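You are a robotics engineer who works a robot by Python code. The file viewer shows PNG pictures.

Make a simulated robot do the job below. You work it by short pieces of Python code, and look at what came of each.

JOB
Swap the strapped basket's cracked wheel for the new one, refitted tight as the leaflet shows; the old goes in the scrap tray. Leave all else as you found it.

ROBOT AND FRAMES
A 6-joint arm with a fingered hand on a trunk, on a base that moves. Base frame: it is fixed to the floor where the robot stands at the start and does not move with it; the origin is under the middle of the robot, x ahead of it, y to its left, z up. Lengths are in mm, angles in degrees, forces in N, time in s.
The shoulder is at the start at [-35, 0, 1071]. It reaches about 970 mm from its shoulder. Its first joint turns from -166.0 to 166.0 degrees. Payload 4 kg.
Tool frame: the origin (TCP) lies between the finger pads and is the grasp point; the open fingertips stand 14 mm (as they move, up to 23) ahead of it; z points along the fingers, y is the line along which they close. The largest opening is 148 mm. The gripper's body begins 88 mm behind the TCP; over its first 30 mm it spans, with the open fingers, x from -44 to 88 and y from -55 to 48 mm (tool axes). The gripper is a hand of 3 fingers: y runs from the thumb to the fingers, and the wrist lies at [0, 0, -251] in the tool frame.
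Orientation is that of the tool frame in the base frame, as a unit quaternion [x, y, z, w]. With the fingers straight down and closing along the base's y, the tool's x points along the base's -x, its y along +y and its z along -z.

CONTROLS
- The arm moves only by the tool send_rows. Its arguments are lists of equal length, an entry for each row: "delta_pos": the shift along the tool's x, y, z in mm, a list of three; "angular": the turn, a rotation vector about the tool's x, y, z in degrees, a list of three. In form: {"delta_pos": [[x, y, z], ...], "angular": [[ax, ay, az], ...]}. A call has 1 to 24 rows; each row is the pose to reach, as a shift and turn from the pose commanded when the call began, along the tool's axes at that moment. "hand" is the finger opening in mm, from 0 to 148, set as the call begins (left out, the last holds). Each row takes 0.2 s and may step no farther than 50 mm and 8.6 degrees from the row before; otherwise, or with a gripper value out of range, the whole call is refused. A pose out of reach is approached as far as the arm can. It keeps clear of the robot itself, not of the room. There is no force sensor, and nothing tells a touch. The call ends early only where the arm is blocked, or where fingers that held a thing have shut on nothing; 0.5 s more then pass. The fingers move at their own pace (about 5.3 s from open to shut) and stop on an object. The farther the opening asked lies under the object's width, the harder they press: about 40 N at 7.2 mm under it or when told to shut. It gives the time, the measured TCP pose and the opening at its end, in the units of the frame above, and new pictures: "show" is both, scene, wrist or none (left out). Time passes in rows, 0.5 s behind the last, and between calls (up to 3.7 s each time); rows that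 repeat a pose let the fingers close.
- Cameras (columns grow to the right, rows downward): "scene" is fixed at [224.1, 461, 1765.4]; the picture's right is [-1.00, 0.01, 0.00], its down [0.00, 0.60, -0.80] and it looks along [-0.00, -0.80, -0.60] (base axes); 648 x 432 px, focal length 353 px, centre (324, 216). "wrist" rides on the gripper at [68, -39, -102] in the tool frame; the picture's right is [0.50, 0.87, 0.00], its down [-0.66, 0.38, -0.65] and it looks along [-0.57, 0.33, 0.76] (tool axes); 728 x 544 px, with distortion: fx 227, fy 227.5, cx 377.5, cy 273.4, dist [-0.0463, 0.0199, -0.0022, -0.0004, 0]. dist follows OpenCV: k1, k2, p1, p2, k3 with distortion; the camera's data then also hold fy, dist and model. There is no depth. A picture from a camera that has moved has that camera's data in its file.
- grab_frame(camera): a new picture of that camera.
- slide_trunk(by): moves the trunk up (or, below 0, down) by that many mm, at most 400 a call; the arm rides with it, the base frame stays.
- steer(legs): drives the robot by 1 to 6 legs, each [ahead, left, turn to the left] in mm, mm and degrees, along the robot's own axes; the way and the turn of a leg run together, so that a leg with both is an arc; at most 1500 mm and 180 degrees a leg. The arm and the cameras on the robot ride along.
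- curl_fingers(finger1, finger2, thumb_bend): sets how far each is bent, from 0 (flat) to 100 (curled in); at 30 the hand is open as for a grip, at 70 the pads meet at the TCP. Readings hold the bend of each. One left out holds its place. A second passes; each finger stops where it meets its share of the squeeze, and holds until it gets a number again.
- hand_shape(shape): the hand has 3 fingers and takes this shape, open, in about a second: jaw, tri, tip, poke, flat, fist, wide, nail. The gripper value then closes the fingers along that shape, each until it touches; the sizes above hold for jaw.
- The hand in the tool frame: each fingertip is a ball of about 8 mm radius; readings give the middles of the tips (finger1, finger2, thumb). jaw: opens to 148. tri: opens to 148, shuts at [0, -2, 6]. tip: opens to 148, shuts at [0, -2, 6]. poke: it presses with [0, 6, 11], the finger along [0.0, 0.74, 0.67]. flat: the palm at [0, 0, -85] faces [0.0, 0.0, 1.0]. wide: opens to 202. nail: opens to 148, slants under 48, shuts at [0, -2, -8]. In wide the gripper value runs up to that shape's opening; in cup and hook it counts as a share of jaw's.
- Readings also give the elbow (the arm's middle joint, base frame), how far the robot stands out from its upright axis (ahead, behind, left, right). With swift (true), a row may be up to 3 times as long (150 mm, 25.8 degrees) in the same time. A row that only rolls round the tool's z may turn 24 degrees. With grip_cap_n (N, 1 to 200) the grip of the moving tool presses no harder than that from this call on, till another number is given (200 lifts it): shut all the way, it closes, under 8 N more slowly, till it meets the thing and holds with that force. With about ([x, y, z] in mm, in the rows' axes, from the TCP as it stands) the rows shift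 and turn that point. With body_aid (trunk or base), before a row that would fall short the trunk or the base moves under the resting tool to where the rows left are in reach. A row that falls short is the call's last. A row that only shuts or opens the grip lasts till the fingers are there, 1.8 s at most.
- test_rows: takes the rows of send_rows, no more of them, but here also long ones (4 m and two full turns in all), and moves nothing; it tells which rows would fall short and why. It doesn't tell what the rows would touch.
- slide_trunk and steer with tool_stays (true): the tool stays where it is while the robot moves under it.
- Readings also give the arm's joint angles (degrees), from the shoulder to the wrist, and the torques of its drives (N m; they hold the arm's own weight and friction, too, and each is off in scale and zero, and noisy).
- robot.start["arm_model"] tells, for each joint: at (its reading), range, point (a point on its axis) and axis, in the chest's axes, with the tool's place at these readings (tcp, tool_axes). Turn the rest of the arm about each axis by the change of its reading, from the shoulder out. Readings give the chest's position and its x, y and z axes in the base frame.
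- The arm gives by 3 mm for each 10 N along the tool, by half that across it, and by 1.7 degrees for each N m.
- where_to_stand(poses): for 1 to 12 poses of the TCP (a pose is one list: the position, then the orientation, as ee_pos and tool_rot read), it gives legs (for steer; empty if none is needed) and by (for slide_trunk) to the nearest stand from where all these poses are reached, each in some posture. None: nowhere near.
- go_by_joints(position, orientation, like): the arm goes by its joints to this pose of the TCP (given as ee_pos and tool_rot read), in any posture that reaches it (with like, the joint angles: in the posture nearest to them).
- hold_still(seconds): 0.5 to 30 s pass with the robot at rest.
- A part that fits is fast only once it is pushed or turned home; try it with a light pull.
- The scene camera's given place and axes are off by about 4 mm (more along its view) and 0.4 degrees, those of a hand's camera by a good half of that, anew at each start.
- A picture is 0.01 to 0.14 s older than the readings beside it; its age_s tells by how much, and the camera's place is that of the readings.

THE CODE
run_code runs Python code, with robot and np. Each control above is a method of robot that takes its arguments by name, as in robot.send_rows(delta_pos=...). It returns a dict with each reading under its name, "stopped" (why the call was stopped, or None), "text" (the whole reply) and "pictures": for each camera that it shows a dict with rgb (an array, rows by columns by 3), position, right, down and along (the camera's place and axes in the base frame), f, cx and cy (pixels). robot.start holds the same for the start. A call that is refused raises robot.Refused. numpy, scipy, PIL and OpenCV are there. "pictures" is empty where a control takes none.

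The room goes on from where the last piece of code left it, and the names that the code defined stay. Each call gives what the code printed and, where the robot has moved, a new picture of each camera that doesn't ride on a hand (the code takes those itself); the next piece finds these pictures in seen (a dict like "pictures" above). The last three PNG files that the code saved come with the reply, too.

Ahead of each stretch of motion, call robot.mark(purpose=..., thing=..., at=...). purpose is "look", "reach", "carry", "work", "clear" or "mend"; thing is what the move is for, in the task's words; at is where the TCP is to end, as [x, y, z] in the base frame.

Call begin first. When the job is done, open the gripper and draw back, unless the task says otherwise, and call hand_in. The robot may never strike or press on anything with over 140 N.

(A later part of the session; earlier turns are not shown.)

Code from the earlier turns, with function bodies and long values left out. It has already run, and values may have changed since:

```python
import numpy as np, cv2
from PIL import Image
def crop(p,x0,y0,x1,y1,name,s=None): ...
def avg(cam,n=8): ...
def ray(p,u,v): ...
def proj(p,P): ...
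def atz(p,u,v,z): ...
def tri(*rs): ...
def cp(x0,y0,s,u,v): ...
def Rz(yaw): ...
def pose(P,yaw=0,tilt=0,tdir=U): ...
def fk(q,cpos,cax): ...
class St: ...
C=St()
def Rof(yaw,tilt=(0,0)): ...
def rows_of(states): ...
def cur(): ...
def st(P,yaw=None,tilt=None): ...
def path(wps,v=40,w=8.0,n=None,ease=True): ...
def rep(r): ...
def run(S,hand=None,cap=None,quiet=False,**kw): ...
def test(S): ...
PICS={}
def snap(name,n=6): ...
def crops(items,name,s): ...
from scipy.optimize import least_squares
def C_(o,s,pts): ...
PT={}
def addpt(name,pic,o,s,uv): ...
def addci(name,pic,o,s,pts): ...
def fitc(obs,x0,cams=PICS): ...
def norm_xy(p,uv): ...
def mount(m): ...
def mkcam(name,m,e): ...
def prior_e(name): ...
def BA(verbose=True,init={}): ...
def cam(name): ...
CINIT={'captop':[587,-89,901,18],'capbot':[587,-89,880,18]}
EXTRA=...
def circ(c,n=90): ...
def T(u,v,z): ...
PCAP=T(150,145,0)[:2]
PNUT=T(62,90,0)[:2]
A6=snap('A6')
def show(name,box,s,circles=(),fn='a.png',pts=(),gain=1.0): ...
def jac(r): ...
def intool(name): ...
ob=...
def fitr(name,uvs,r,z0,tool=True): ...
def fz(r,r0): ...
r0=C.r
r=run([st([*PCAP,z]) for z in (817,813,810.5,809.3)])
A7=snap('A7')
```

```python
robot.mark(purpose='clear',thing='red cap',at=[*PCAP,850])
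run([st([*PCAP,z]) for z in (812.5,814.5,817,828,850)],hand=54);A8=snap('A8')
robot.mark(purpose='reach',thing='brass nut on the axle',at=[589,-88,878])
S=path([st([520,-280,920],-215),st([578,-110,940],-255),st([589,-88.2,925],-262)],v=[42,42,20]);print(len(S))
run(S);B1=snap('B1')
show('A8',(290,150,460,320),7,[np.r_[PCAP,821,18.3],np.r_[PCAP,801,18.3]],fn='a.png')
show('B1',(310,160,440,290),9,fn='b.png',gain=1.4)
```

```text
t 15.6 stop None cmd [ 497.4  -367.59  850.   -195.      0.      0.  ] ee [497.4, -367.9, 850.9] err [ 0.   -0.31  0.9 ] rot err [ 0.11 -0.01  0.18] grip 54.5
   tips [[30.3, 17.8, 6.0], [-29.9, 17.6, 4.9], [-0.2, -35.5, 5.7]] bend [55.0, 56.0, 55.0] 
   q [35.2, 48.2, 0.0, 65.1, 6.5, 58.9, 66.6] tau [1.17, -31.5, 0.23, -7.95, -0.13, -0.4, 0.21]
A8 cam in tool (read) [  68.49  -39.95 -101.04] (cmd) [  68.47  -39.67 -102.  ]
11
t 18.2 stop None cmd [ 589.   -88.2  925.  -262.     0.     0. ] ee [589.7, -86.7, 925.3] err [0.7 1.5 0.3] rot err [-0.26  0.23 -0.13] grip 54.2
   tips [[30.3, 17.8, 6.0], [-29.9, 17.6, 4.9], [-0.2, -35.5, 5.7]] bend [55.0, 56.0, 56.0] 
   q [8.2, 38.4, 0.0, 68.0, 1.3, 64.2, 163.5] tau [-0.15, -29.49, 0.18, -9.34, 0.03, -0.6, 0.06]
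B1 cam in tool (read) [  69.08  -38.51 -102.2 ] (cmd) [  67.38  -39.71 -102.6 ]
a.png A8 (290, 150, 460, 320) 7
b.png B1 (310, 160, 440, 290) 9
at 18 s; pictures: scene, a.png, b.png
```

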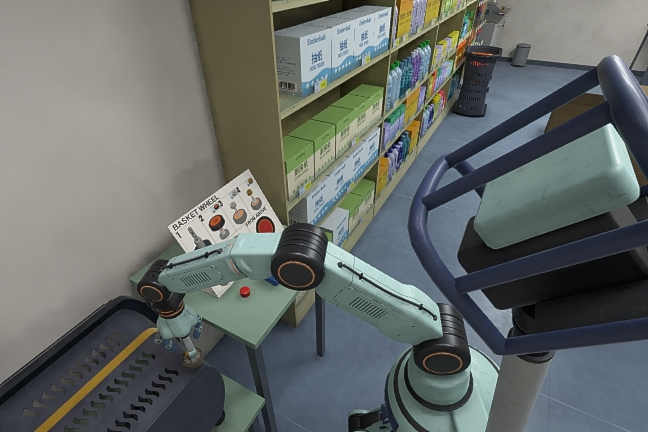

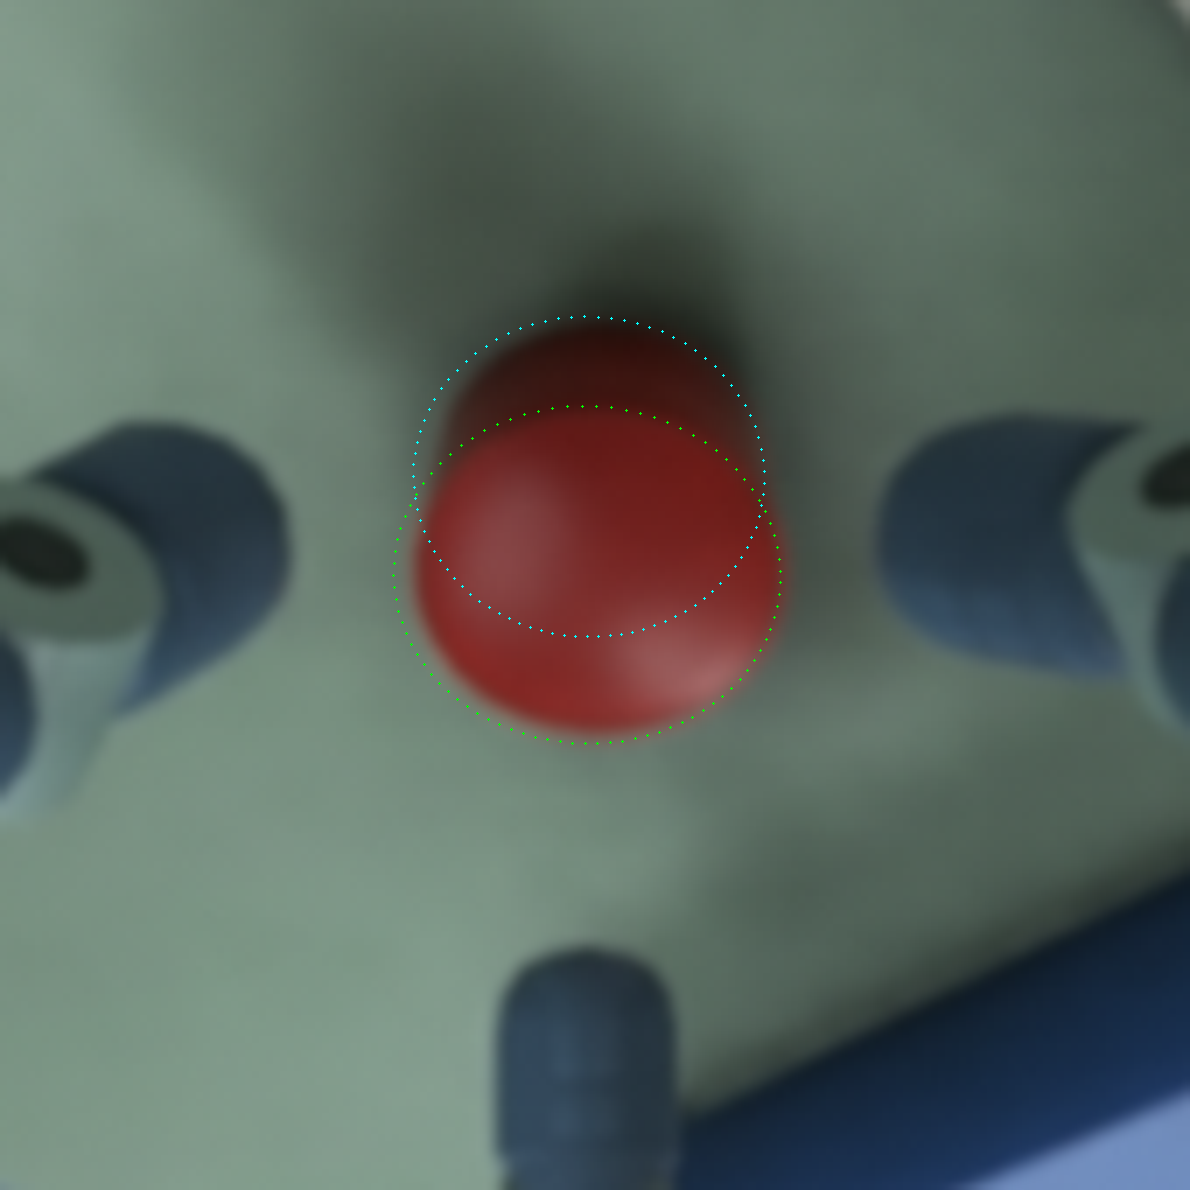

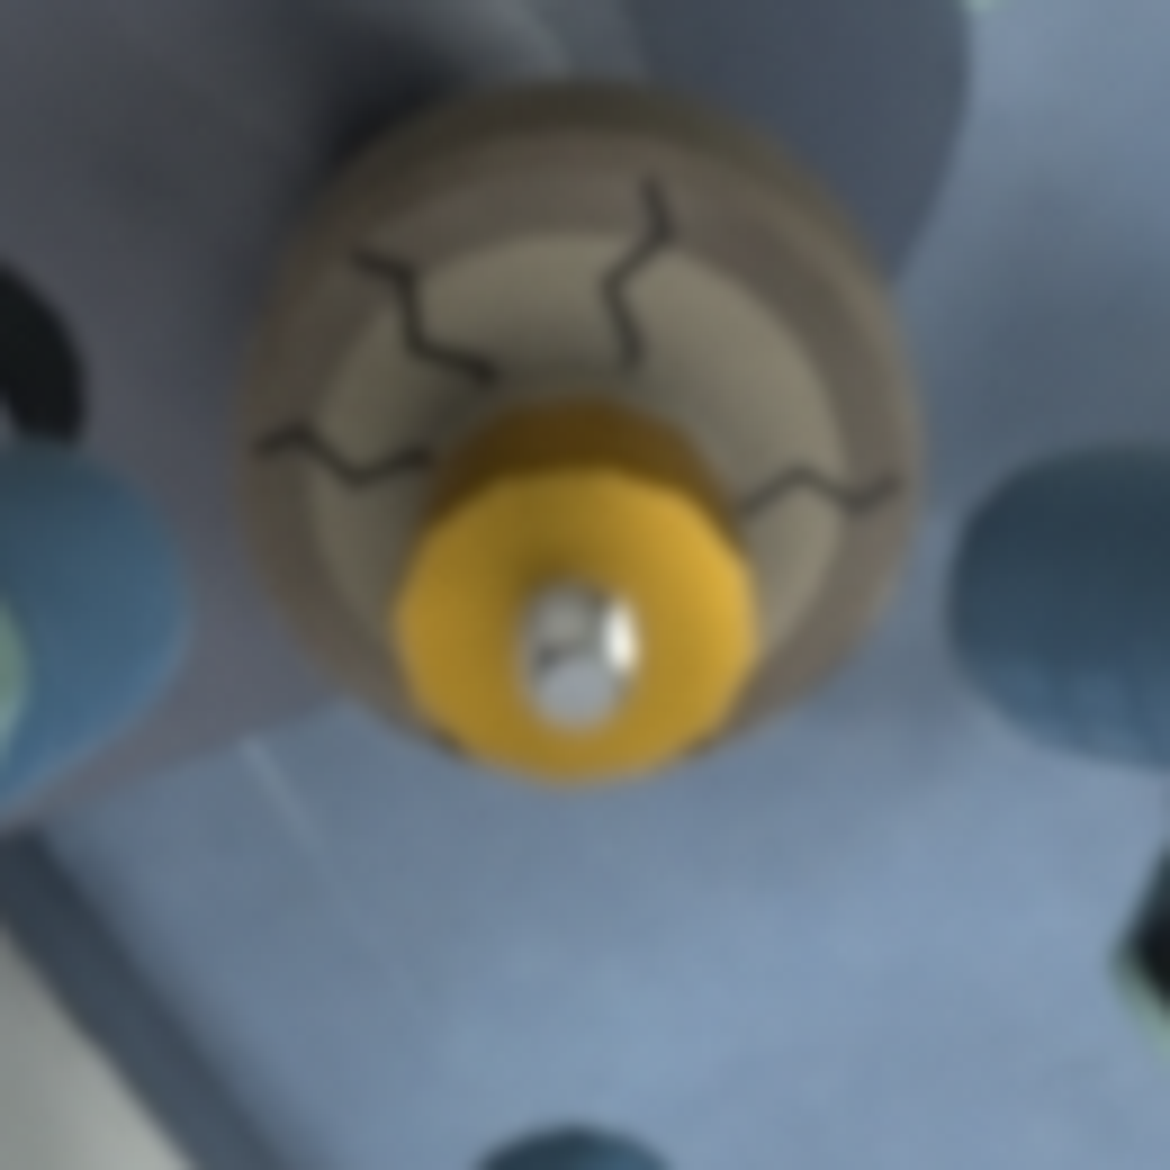

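```python
addpt('crack2','A5',(290,170),7,(740,215));addpt('crack2','B1',(310,160),9,(358,480));addpt('crack2','A3',(290,170),7,(768,371))
addpt('crack2b','A5',(290,170),7,(795,221));addpt('crack2b','B1',(310,160),9,(300,437));addpt('crack2b','A3',(290,170),7,(830,377));addpt('crack2b','A2',(328,152),12,(845,448))
addpt('crack3','A5',(290,170),7,(752,322));addpt('crack3','B1',(310,160),9,(420,347))
addci('hub','B1',(310,160),9,[(308,490),(335,375),(470,255),(580,235),(700,268),(790,340),(838,430),(838,555),(790,655),(335,605)])
addci('hub','A5',(290,170),7,[(390,290),(440,165),(500,115),(590,93),(680,113),(750,170),(790,280),(405,355)])
addci('hub','A3',(290,170),7,[(345,440),(400,315),(470,258),(585,230),(690,255),(780,325)])
CINIT['hub']=[589,-88,850,24]
addci('nuttop','B1',(310,160),9,[(397,625),(422,545),(485,487),(575,468),(665,490),(730,548),(757,630),(735,705),(665,768),(575,788),(485,768),(418,705)])
addci('nuttop','A5',(290,170),7,[(465,360),(490,312),(535,280),(590,268),(650,280),(695,315),(716,365)])
CINIT['nuttop']=[589,-88,882,14]
addci('nutbot','B1',(310,160),9,[(450,460),(510,412),(580,396),(650,412),(710,465)])
addci('nutbot','A5',(290,170),7,[(495,268),(535,230),(590,215),(645,230),(688,270)])
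CINIT['nutbot']=[589,-88,862,14]
addci('wheelbot','B1',(310,160),9,[(300,225),(420,118),(580,80),(740,120),(860,230)]);CINIT['wheelbot']=[589,-88,835,32]
addci('wheelbot','A3',(290,170),7,[(350,200),(450,115),(585,82),(720,112),(830,205)])
addci('wheeltop','B1',(310,160),9,[(240,490),(285,650),(865,650),(918,490),(580,130),(430,165),(730,168)]);CINIT['wheeltop']=[589,-88,847,32]
addci('wheeltop','A5',(290,170),7,[(335,280),(350,365),(852,280),(590,18)])
EXTRA.append(lambda P,c:np.r_[(c['nuttop']-c['nutbot'])[[0,1,3]],(c['wheeltop']-c['wheelbot'])[[0,1,3]],(c['nuttop']-c['captop'])[:2],(c['hub']-c['wheeltop'])[:2]]/0.3)
EXTRA.append(lambda P,c:(P['tc'][2]-800.5)/1.0)
BA()
b=cam('B1');AX=C.cis['nuttop'][:2]
print('stud top',tri(ray(b,*cp(310,160,9,577,688)),(np.r_[AX,0],np.array([0,0,1.]))))
show('B1',(345,195,405,255),18,[C.cis['nuttop'],C.cis['nutbot']],fn='b.png',gain=1.3)
```

```text
rms 0.5636065405735378 mount [ 1.19  1.16 -0.61 -0.25 -0.02 -0.34] +- [0.56 0.4  0.88 0.1  0.13 0.09]
  A1 [-0.93 -1.88  0.9  -0.2   0.08  0.09]
  A2 [-0.25  1.02 -0.07 -0.01 -0.03 -0.02]
  A3 [ 0.03 -0.42 -1.09  0.02 -0.01  0.03]
  A5 [-0.19  0.63  0.29  0.   -0.08  0.02]
  A6 [ 1.26 -0.67  0.24  0.12  0.11  0.07]
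  B1 [-0.01  0.53 -0.22 -0.16  0.18 -0.11]
  S0 [-0.52 -1.3   2.47  0.1  -0.23 -0.25]
  W0 [ 0.26  0.27  0.44  0.04 -0.05  0.01]
  tc [ 435.42 -168.06  799.79] [0.72 0.81 0.85]
  lf [ 585.44 -348.01  802.29] [0.7  0.61 1.25]
  lb [ 756.89 -441.35  801.5 ] [1.57 2.12 1.27]
  tw [ 938.65 -445.48  799.83] [2.91 2.54 1.3 ]
  tf [ 179.54 -632.27  799.79] [1.93 3.18 1.3 ]
  low [ 439.7  -161.57  460.14] [1.2  1.24 3.65]
  nw [ 836.3  -465.24  816.4 ] [6.02 6.12 5.65]
  crack1 [582.93 -77.87 851.49] [0.4  0.71 1.57]
  crack2 [604.94 -78.44 870.85] [0.4  0.47 1.15]
  crack2b [610.61 -78.84 871.09] [0.4  0.46 1.14]
  crack3 [607.03 -90.92 870.7 ] [0.45 0.49 1.25]
  captop [588.98 -88.07 902.63  18.4 ] [0.33 0.46 0.94 0.16]
  capbot [589.06 -88.07 882.58  18.24] [0.37 0.52 1.29 0.31]
  hub [589.1  -87.91 871.56  22.31] [0.36 0.4  1.16 0.21]
  nuttop [589.12 -88.08 892.73  13.45] [0.35 0.41 1.06 0.17]
  nutbot [589.1  -88.14 880.48  13.26] [0.4  0.43 1.49 0.34]
  wheelbot [589.11 -87.98 854.57  28.99] [0.4  0.42 1.86 0.37]
  wheeltop [589.12 -87.97 869.19  29.04] [0.38 0.42 1.32 0.28]
stud top (array([589.11, -88.08, 899.85]), [0.0, 0.0])
b.png B1 (345, 195, 405, 255) 18
at 18 s; pictures: b.png
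```

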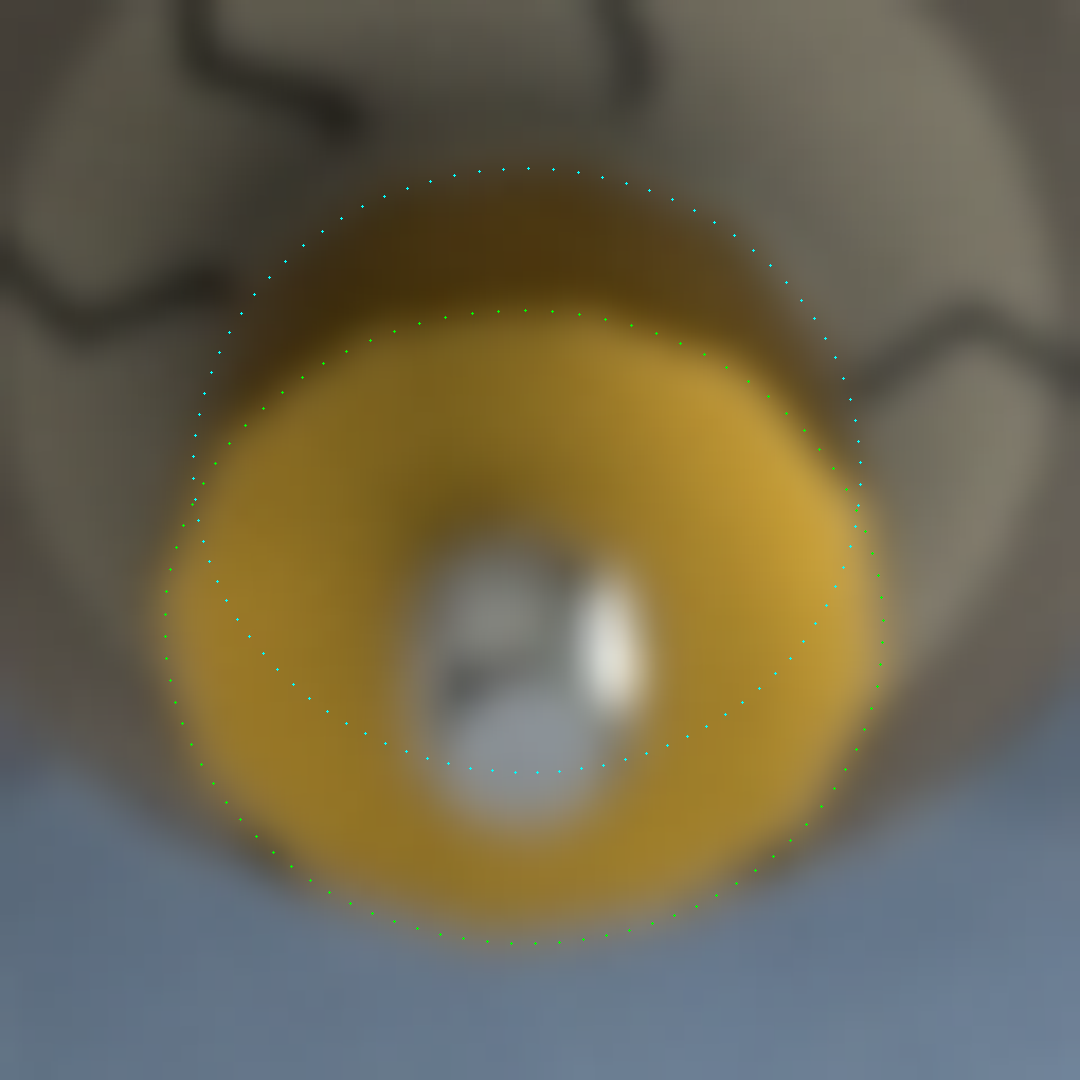

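```python
PT['crack1']=[o for o in PT['crack1'] if o[0]!='A1']
BA(False);AX=np.array([589.1,-88.3])
robot.mark(purpose='reach',thing='brass nut on the axle',at=[*AX,891.5])
run(path([st([*AX,891.5],-260)],v=14),hand=42);B2=snap('B2');rB2=C.r
run([cur()],hand=15,cap=45);B3=snap('B3');print(fz(C.r,rB2))
show('B2',(310,175,440,305),8,[C.cis['nuttop'],C.cis['nutbot'],C.cis['hub']],fn='a.png',gain=1.4)
show('B3',(310,175,440,305),8,[C.cis['nuttop'],C.cis['nutbot'],C.cis['hub']],fn='b.png',gain=1.4)
```

```text
rms 0.49802408603061055 mount [ 1.12  1.22 -0.5  -0.25 -0.02 -0.33] +- [0.56 0.4  0.88 0.1  0.13 0.09]
  captop [588.95 -88.06 902.72  18.36] [0.33 0.46 0.94 0.16]
  capbot [589.03 -88.07 882.74  18.22] [0.37 0.52 1.29 0.3 ]
  hub [589.09 -87.89 871.72  22.28] [0.36 0.4  1.16 0.21]
  nuttop [589.09 -88.03 892.74  13.45] [0.35 0.41 1.06 0.17]
  nutbot [589.07 -88.09 880.5   13.25] [0.4  0.43 1.48 0.34]
  wheelbot [589.1  -87.99 854.92  28.95] [0.4  0.42 1.85 0.37]
  wheeltop [589.11 -87.95 869.27  29.01] [0.38 0.42 1.32 0.28]
t 19.4 stop None cmd [ 589.1  -88.3  891.5 -260.     0.     0. ] ee [590.3, -88.3, 892.4] err [1.2 0.  0.9] rot err [-0.18  0.15  0.14] grip 40.5
   tips [[25.4, 13.6, 6.1], [-24.5, 14.6, 5.9], [-0.1, -29.3, 5.0]] bend [59.0, 59.0, 59.0] 
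   q [8.3, 40.8, 0.0, 69.4, 1.4, 60.2, 161.0] tau [-0.63, -29.7, 0.22, -9.18, -0.15, -0.34, 0.19]
B2 cam in tool (read) [  69.12  -37.66 -101.34] (cmd) [  68.98  -39.32 -102.3 ]
t 20.5 stop None cmd [ 589.1  -88.3  891.5 -260.     0.     0. ] ee [590.4, -87.2, 890.3] err [ 1.3  1.1 -1.2] rot err [-0.09  0.07  0.23] grip 22.5
   tips [[16.0, 7.7, 4.7], [-16.3, 10.1, 5.7], [-0.2, -17.1, 4.5]] bend [65.0, 65.0, 64.0] 
   q [8.2, 40.8, 0.0, 69.4, 1.4, 60.1, 161.0] tau [1.08, -32.59, -0.02, -11.05, -0.49, -0.58, 0.15]
B3 cam in tool (read) [  69.98  -38.35 -101.57] (cmd) [  68.84  -40.26 -100.4 ]
('dtau', array([ 1.71, -2.89, -0.24, -1.87, -0.34, -0.24, -0.04]), 'push-down est (J2,J4)', np.float64(-4.57566786969378), np.float64(-5.865860515753572))
a.png B2 (310, 175, 440, 305) 8
b.png B3 (310, 175, 440, 305) 8
at 20 s; pictures: scene, a.png, b.png
```

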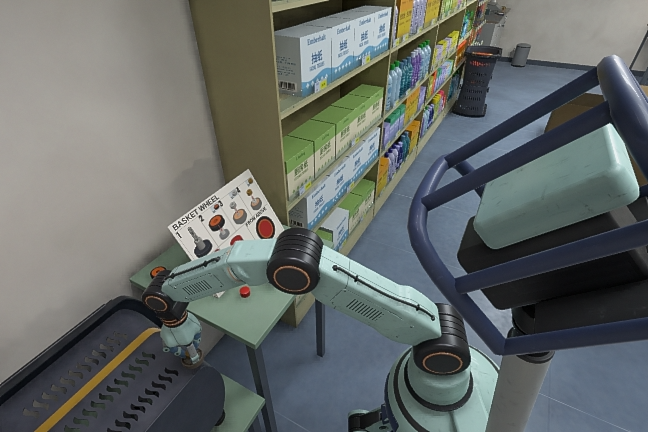

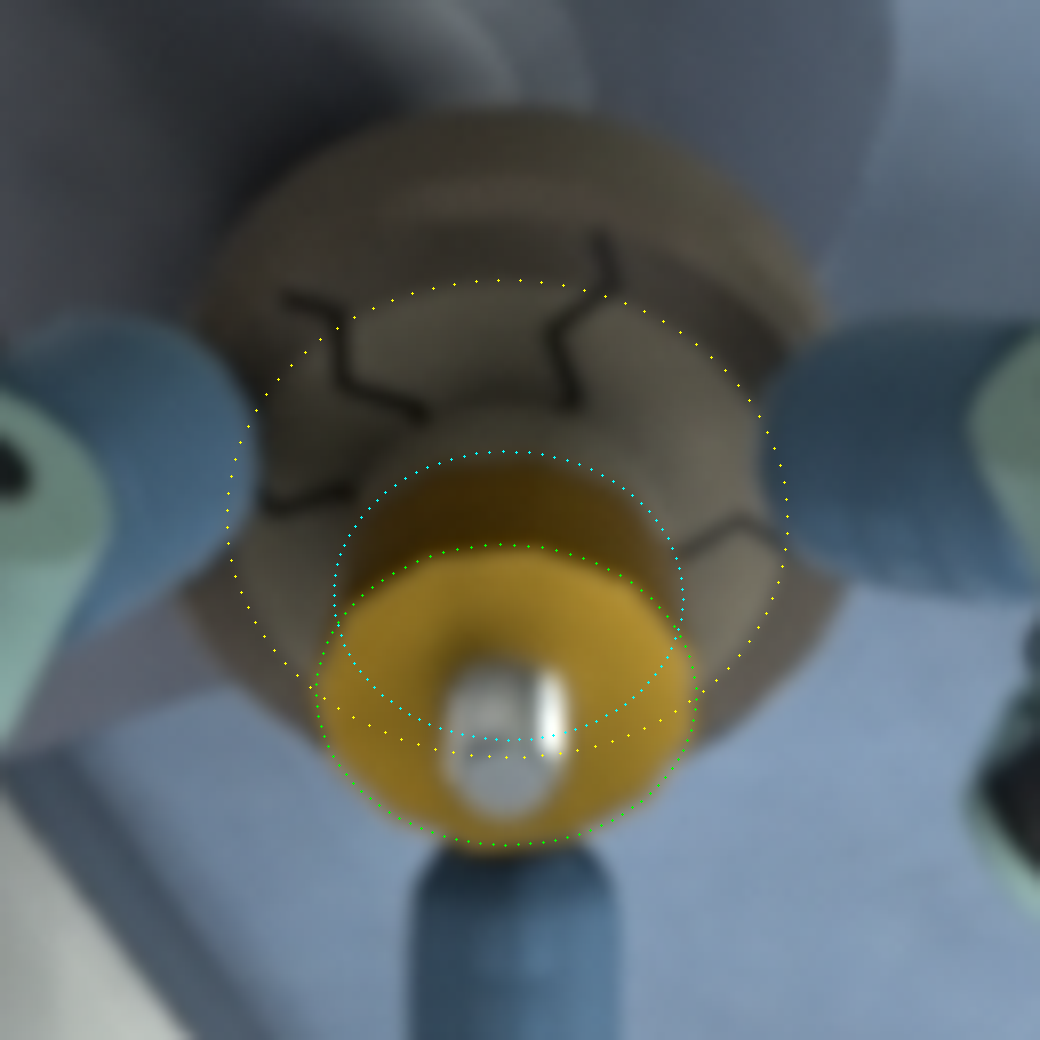

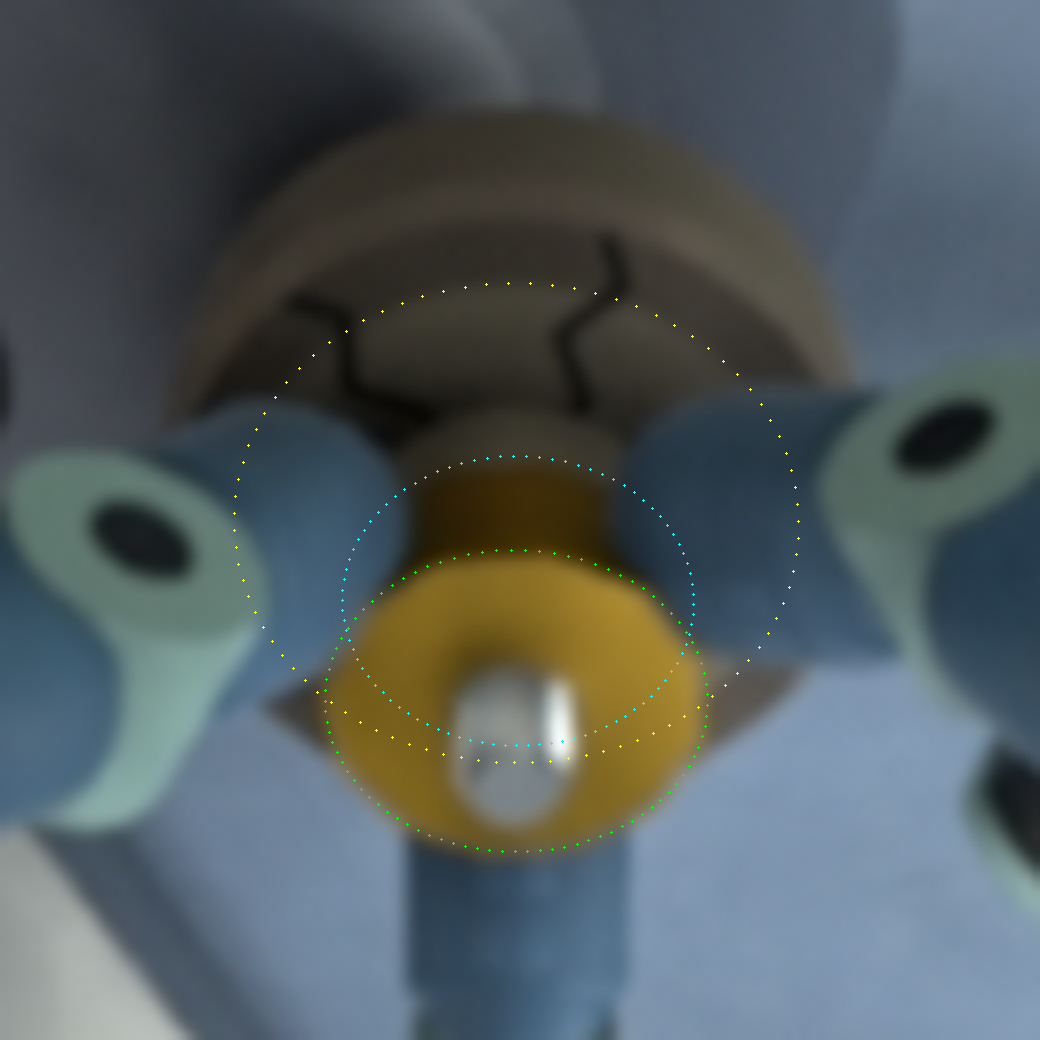

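```python
robot.mark(purpose='work',thing='brass nut: unscrew it',at=[*AX,895])
r=run([st([*AX,891.5],-260+d) for d in (4,10,18,27,36,45)]);print(fz(r,rB2));B4=snap('B4')
show('B4',(310,175,440,305),8,[C.cis['nuttop'],C.cis['nutbot'],C.cis['hub']],fn='b.png',gain=1.4)
```

```text
t 22.1 stop None cmd [ 589.1  -88.3  891.5 -215.     0.     0. ] ee [590.8, -87.3, 890.2] err [ 1.7  1.  -1.3] rot err [-0.11  0.03  0.09] grip 22.5
   tips [[13.1, 10.9, 3.4], [-17.4, 6.1, 4.3], [-0.2, -17.1, 4.5]] bend [66.0, 65.0, 64.0] 
   q [8.2, 40.8, 0.0, 69.4, 1.5, 60.2, 116.1] tau [0.69, -32.67, 0.3, -9.9, -0.27, 0.65, 0.13]
('dtau', array([ 1.32, -2.97,  0.08, -0.72, -0.12,  0.99, -0.06]), 'push-down est (J2,J4)', np.float64(-4.70619652877041), np.float64(-2.2627591445712705))
B4 cam in tool (read) [  68.65  -38.17 -101.93] (cmd) [  69.35  -40.26 -100.6 ]
b.png B4 (310, 175, 440, 305) 8
at 22 s; pictures: scene, b.png
```

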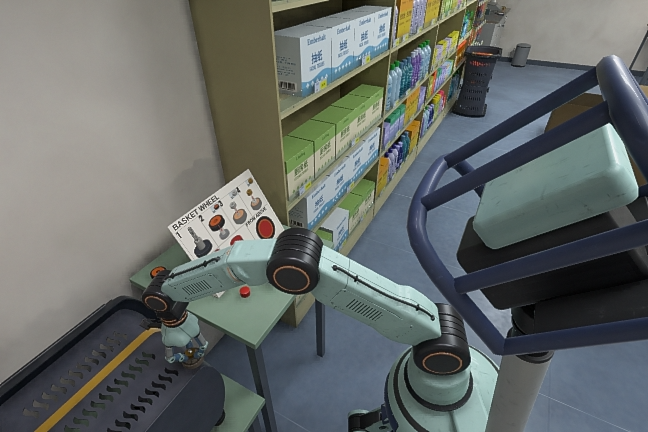

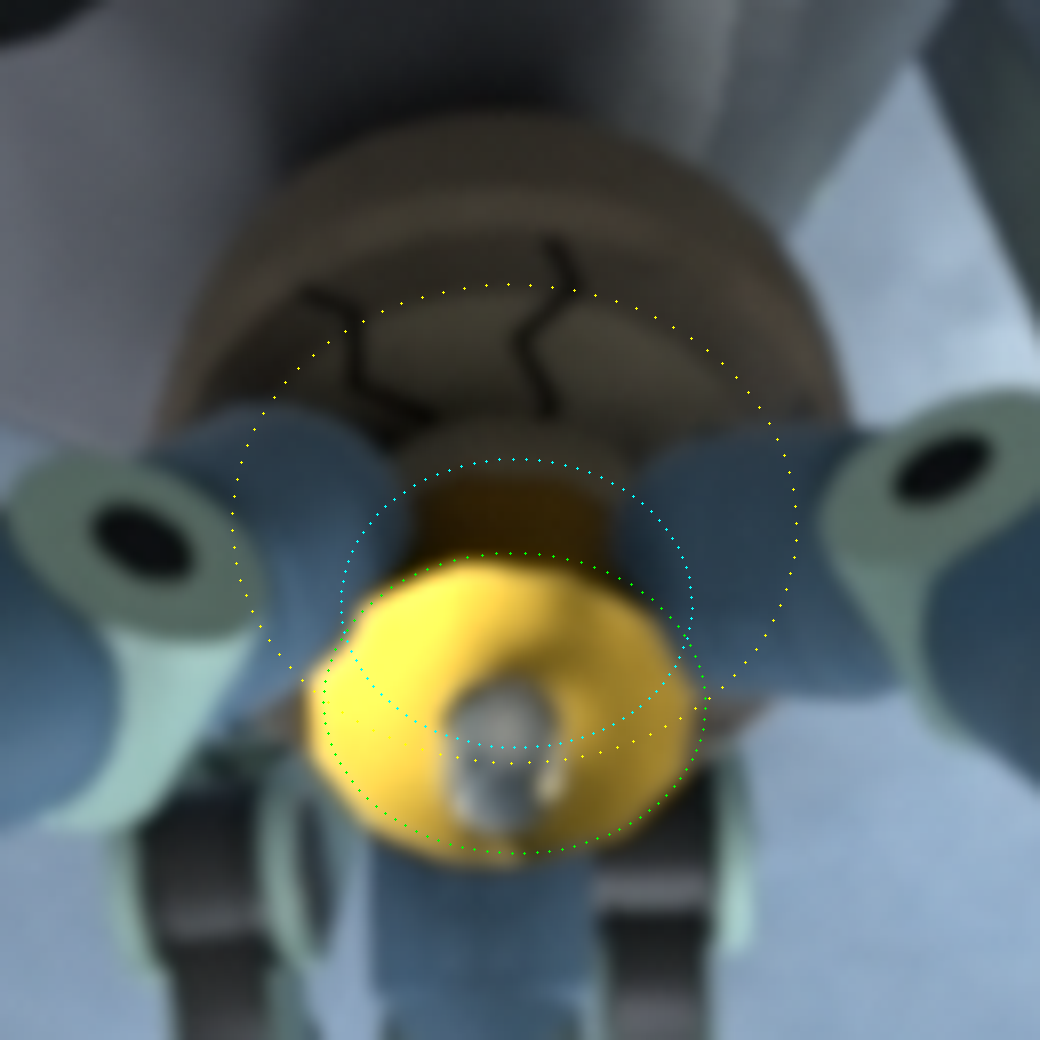

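```python
def roll(yaw,z=None,step=23.5,xy=None):
    d=abs(yaw-C.yaw);N=int(np.ceil(d/step+1));wt=np.ones(N);wt[0]=wt[-1]=.5;f=np.cumsum(wt)/wt.sum()
    a=cur();b=st([*(C.P[:2] if xy is None else xy),C.P[2] if z is None else z],yaw)
    return a+f[:,None]*(b-a)
S=roll(68,894)
print(test(S))
try: r=run(S)
except robot.Refused as e: print(e); r=run(S,swift=True)
print(fz(r,rB2));B5=snap('B5')
show('B5',(310,175,440,305),8,[C.cis['nuttop'],C.cis['nutbot'],C.cis['hub']],fn='b.png',gain=1.4)
```

```text
every row is in reach
fingertips at the last pose, as now bent (base frame): [[575.0, -96.0, 890.0], [589.0, -70.0, 889.0], [605.0, -94.0, 889.0]]
t 25.2 stop None cmd [589.1 -88.3 894.   68.    0.    0. ] ee [590.3, -88.5, 890.0] err [ 1.2 -0.2 -4. ] rot err [-0.06  0.1   0.14] grip 22.5
   tips [[14.5, 7.9, 5.6], [-15.1, 9.1, 5.0], [-0.2, -17.1, 4.5]] bend [66.0, 65.0, 64.0] 
   q [8.3, 40.6, 0.0, 69.6, 1.7, 60.2, -167.2] tau [0.14, -37.6, 0.55, -13.01, -0.16, -1.01, 0.19]
('dtau', array([ 0.77, -7.9 ,  0.33, -3.83, -0.01, -0.67,  0.  ]), 'push-down est (J2,J4)', np.float64(-12.531176205121197), np.float64(-12.032553632596805))
B5 cam in tool (read) [  69.06  -38.72 -103.33] (cmd) [ 68.53 -40.2  -99.4 ]
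b.png B5 (310, 175, 440, 305) 8
at 25 s; pictures: scene, b.png
```

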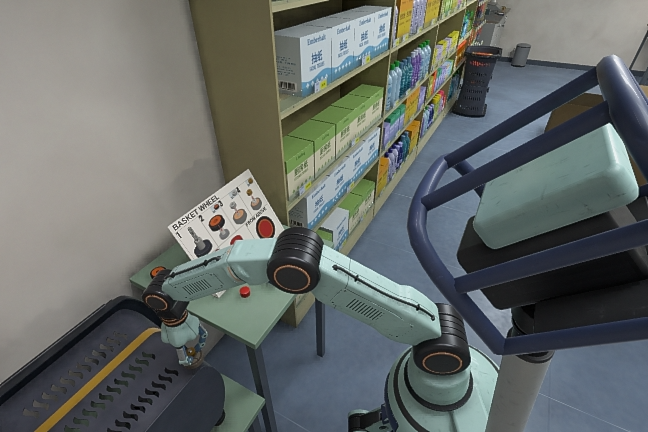

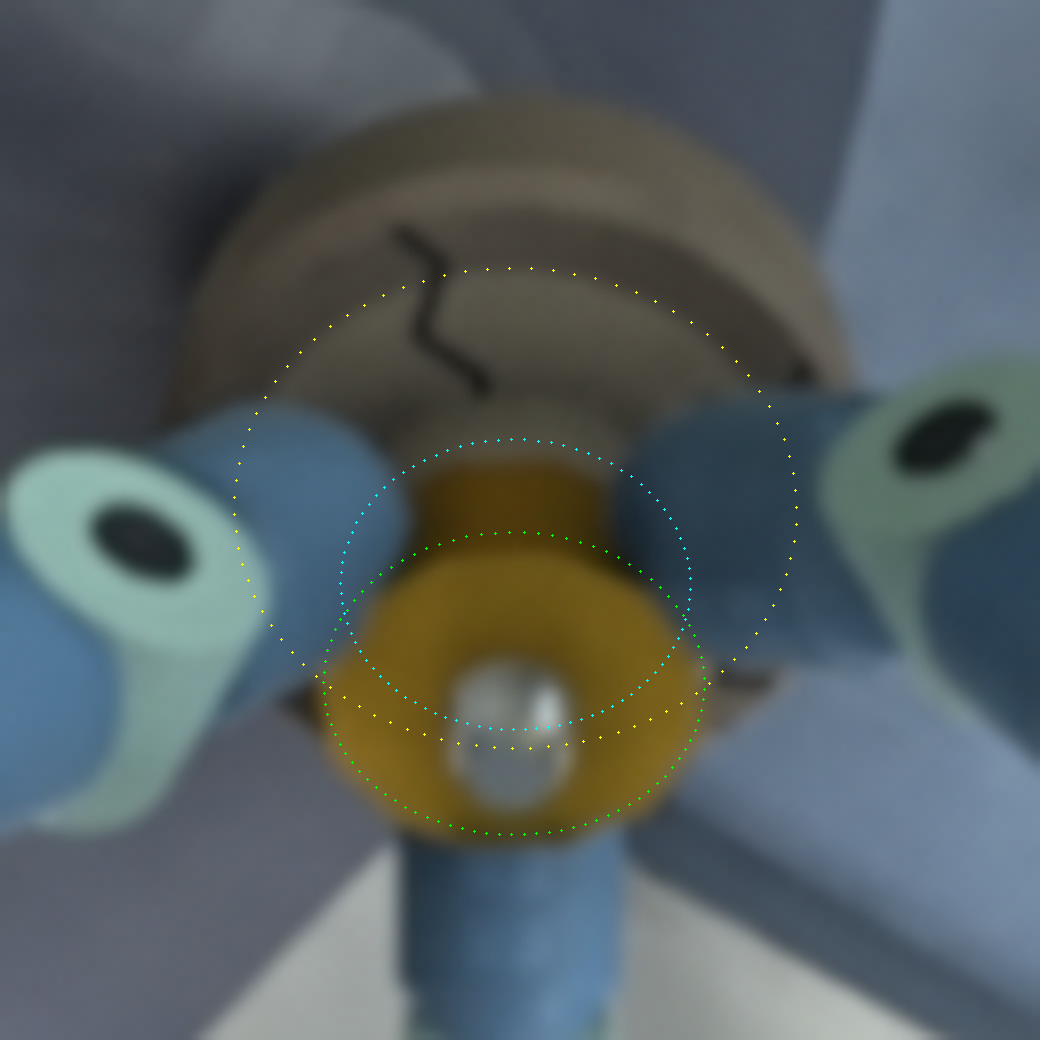

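```python
def pull(r,b2=-29.7,b4=-9.0):
    J=jac(r);t=r['joint torques'];a=np.array([J[1,2],J[3,2]]);d=np.array([t[1]-b2,t[3]-b4])
    return float(a@d/(a@a))
C.nz=891.5+1.2;C.k=1;UN=[B3,B5]
def unscrew(dz=1.2):
    t0=C.r['time_s']
    run([st([*AX,C.nz])],hand=35,quiet=True)
    r1=run(roll(-262),quiet=True)
    r2=run([cur()],hand=18,cap=20,quiet=True)
    r=run(roll(68,C.nz+dz+1.2),quiet=True);C.nz+=dz;C.k+=1
    p=avg('wrist',4);p['cmd']=cur();p['r']=r;PICS['U%d'%C.k]=p;UN.append(p)
    print(C.k,'dt',round(r['time_s']-t0,1),'open',r1['grip_width'],'free %.1f'%pull(r1),'grip',r2['grip_width'],'%.1f'%pull(r2),'end',r['grip_width'],'pull %.1f'%pull(r),'z',C.P[2],r['ee_pos'],r['joint torques'],r['fingertips'])
    return pull(r)
for i in range(2):
    if unscrew()<2.5: break
crops([(p,340,225,408,295) for p in UN],'a.png',7)
```

```text
2 dt 9.4 open 35.0 free -0.3 grip 24.3 3.1 end 24.1 pull 6.9 z 895.1000000000001 [589.5, -89.3, 893.7] [-0.69, -34.13, 0.03, -10.96, -0.06, -0.81, 0.17] [[16.5, 8.4, 5.2], [-16.7, 8.6, 5.3], [0.1, -17.7, 4.8]]
3 dt 9.0 open 33.5 free 0.6 grip 23.5 0.5 end 24.1 pull 7.1 z 896.3000000000002 [588.9, -88.7, 893.3] [0.37, -34.57, 0.55, -10.5, -0.16, -0.06, 0.15] [[15.8, 9.6, 4.1], [-16.2, 8.5, 5.1], [0.1, -17.3, 4.8]]
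at 44 s; pictures: scene, a.png
```

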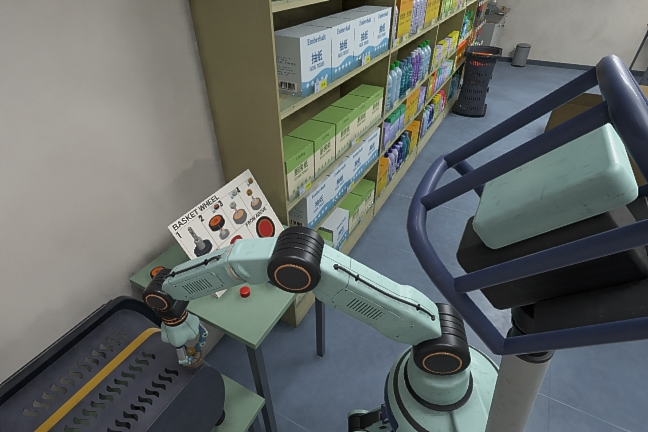

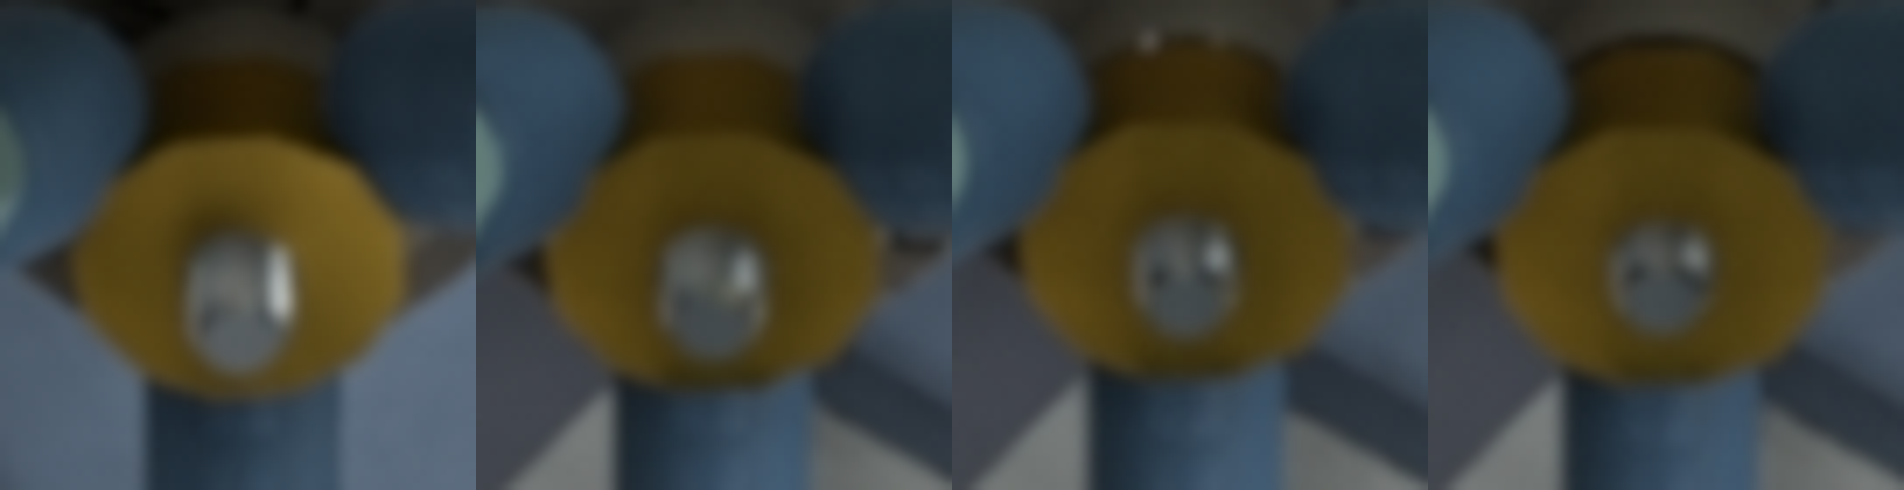

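```python
C.nz-=0.7
for i in range(5):
    if unscrew(1.146)<3.0: break
crops([(p,340,215,408,295) for p in UN[-5:]],'a.png',5)
```

```text
4 dt 9.2 open 35.2 free 0.6 grip 25.1 4.6 end 25.1 pull 8.6 z 896.7460000000001 [588.9, -88.7, 894.2] [-0.03, -35.24, 0.12, -11.52, 0.01, -0.9, 0.16] [[14.2, 8.9, 4.5], [-15.3, 8.9, 4.6], [-0.5, -17.6, 4.2]]
5 dt 9.7 open 34.7 free -0.3 grip 24.9 6.6 end 24.1 pull 1.0 z 897.892 [588.9, -88.9, 897.9] [-0.46, -30.55, -0.3, -8.95, 0.0, -0.6, 0.2] [[16.2, 8.9, 4.6], [-15.6, 8.2, 5.5], [-0.4, -17.5, 5.6]]
at 62 s; pictures: scene, a.png
```

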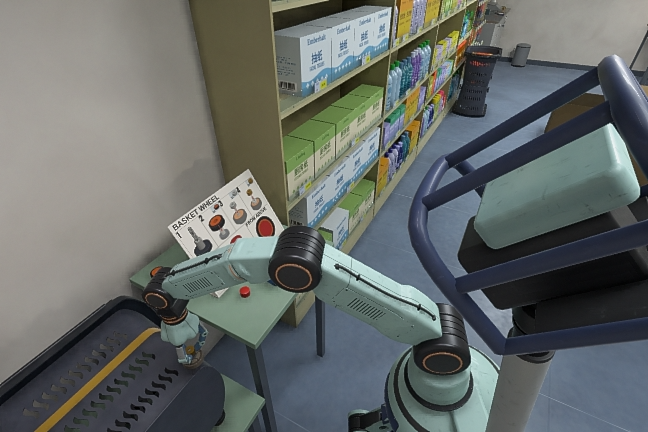

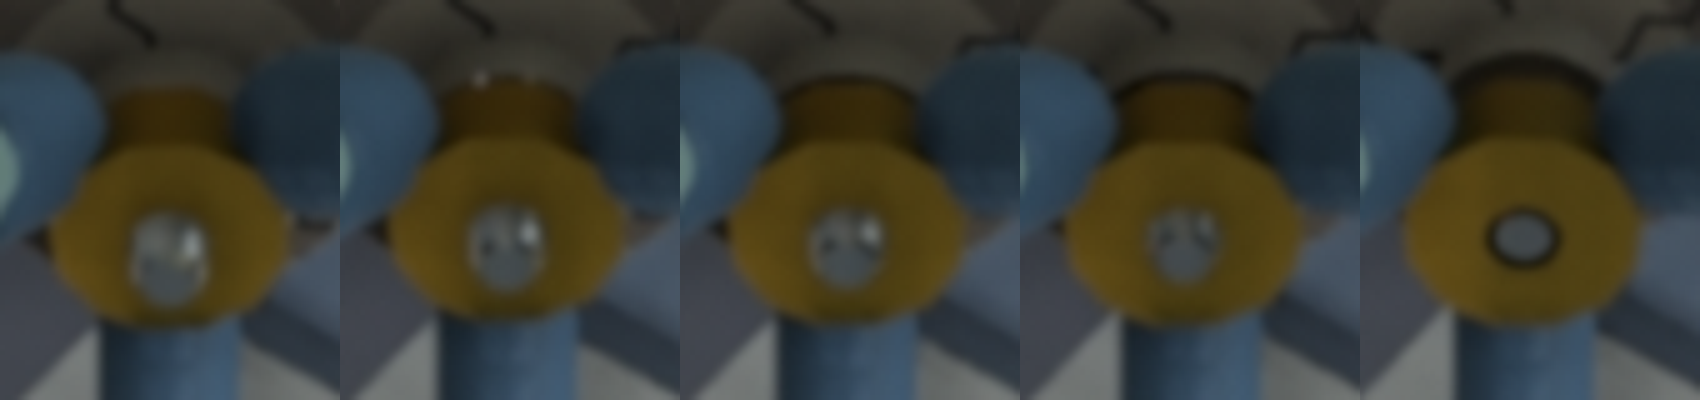

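```python
robot.mark(purpose='carry',thing='brass nut: lay it on the table',at=[*PNUT,814])
r=run([st([*AX,z]) for z in (899.5,902,905.5,910,916,923)]);print(pull(r));B6=snap('B6')
show('B6',(310,165,440,305),8,[C.cis['nutbot'],C.cis['hub']],fn='b.png',gain=1.6)
```

```text
t 64.8 stop None cmd [589.1 -88.3 923.   68.    0.    0. ] ee [589.3, -87.1, 921.9] err [ 0.2  1.2 -1.1] rot err [ 0.19 -0.28 -0.17] grip 24.1
   tips [[16.2, 8.9, 4.6], [-16.1, 7.4, 4.8], [-0.4, -17.5, 5.6]] bend [65.0, 65.0, 63.0] 
   q [8.4, 38.2, 0.0, 68.8, 1.7, 63.2, -166.9] tau [0.03, -30.08, 0.0, -9.13, 0.01, -0.58, 0.16]
0.5600412423371949
B6 cam in tool (read) [  69.24  -39.04 -103.32] (cmd) [  68.69  -38.21 -102.  ]
b.png B6 (310, 165, 440, 305) 8
at 65 s; pictures: scene, b.png
```

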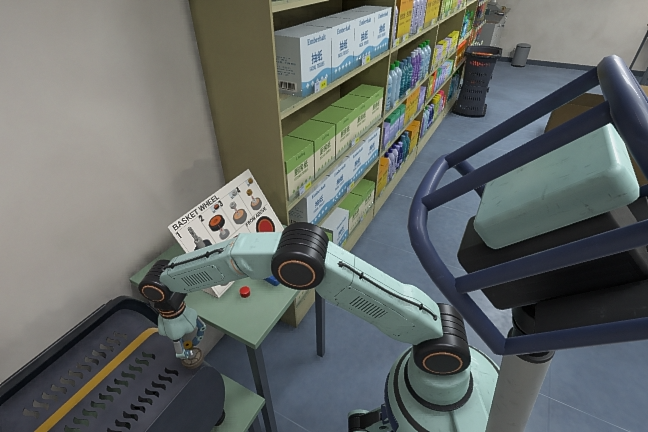

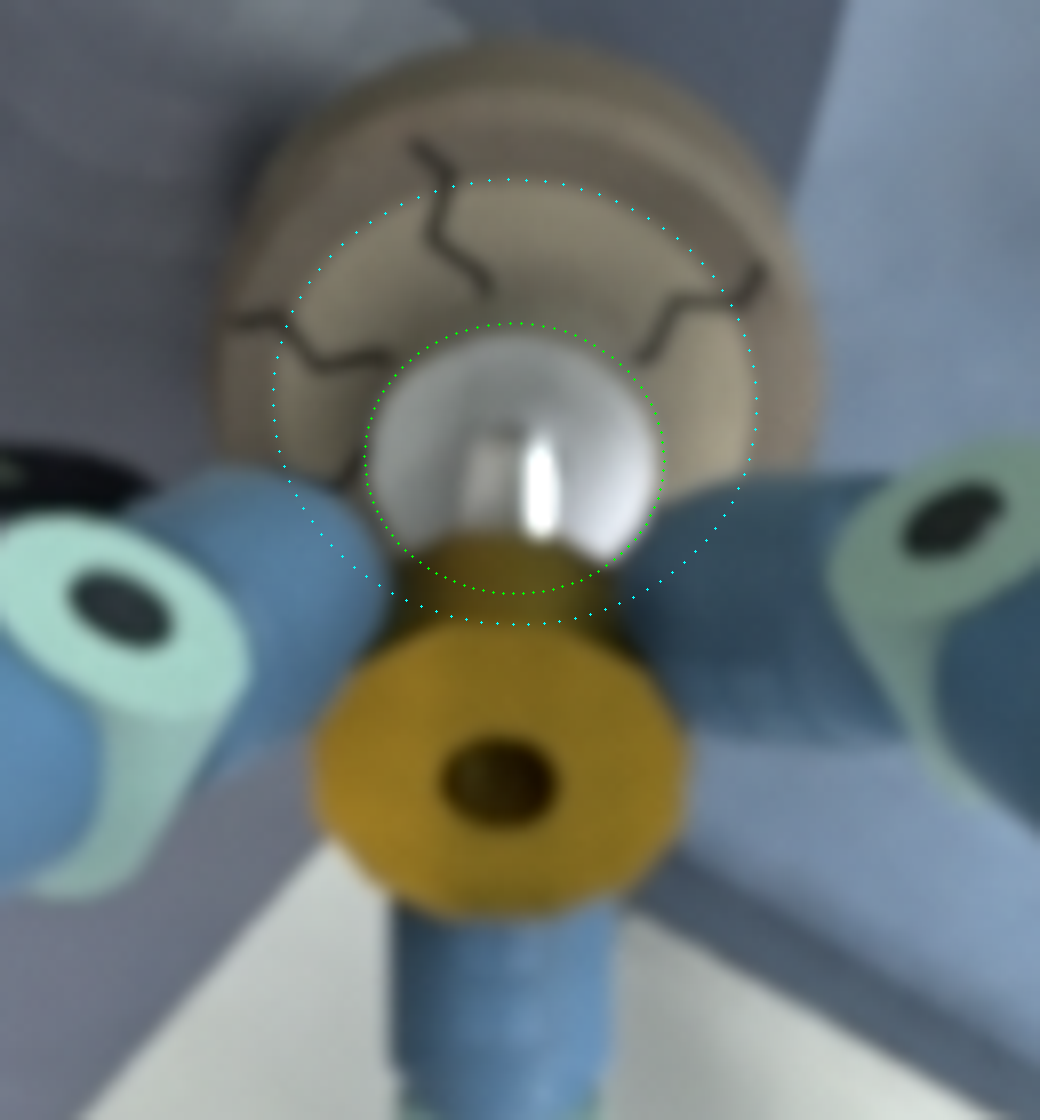

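```python
nt=C_((310,165),8,[(310,760),(335,680),(410,640),(500,622),(590,637),(660,690),(690,760),(670,845),(590,905),(500,924),(410,905),(335,840)])
print('nut top in tool',fitr('B6',nt,13.45,-1))
print('hole',atz(intool('B6'),*cp(310,165,8,499,781),-1.5))
S=path([st([560,-125,925],58),st([*(PNUT+[8,12]),865],28),st([*PNUT,824],25),st([*PNUT,814.3],25)],v=[30,42,22,6]);print(len(S))
r=run(S);B7=snap('B7')
show('B7',(290,170,460,340),7,fn='a.png',gain=1.5)
```

```text
nut top in tool (array([-0.47, -0.41, -1.93]), array([-0.1,  0.6, -0.2, -0.2,  0.1, -0. , -0.1,  0.1, -0.1,  0.1,  0.1,
       -0.3]))
hole [-0.76 -0.36 -1.5 ]
11
t 67.5 stop None cmd [ 446.91 -276.93  814.3    25.      0.      0.  ] ee [447.5, -277.0, 813.9] err [ 0.59 -0.07 -0.4 ] rot err [-0.09 -0.14 -0.29] grip 24.3
   tips [[15.0, 8.4, 4.9], [-16.1, 7.4, 4.8], [0.1, -19.3, 5.2]] bend [65.0, 65.0, 63.0] 
   q [30.3, 38.4, 0.0, 92.0, 7.5, 41.3, -150.4] tau [-0.25, -26.25, 0.21, -6.05, 0.07, -0.49, 0.2]
B7 cam in tool (read) [  69.93  -39.88 -103.11] (cmd) [  69.78  -39.59 -102.7 ]
a.png B7 (290, 170, 460, 340) 7
at 67 s; pictures: scene, a.png
```

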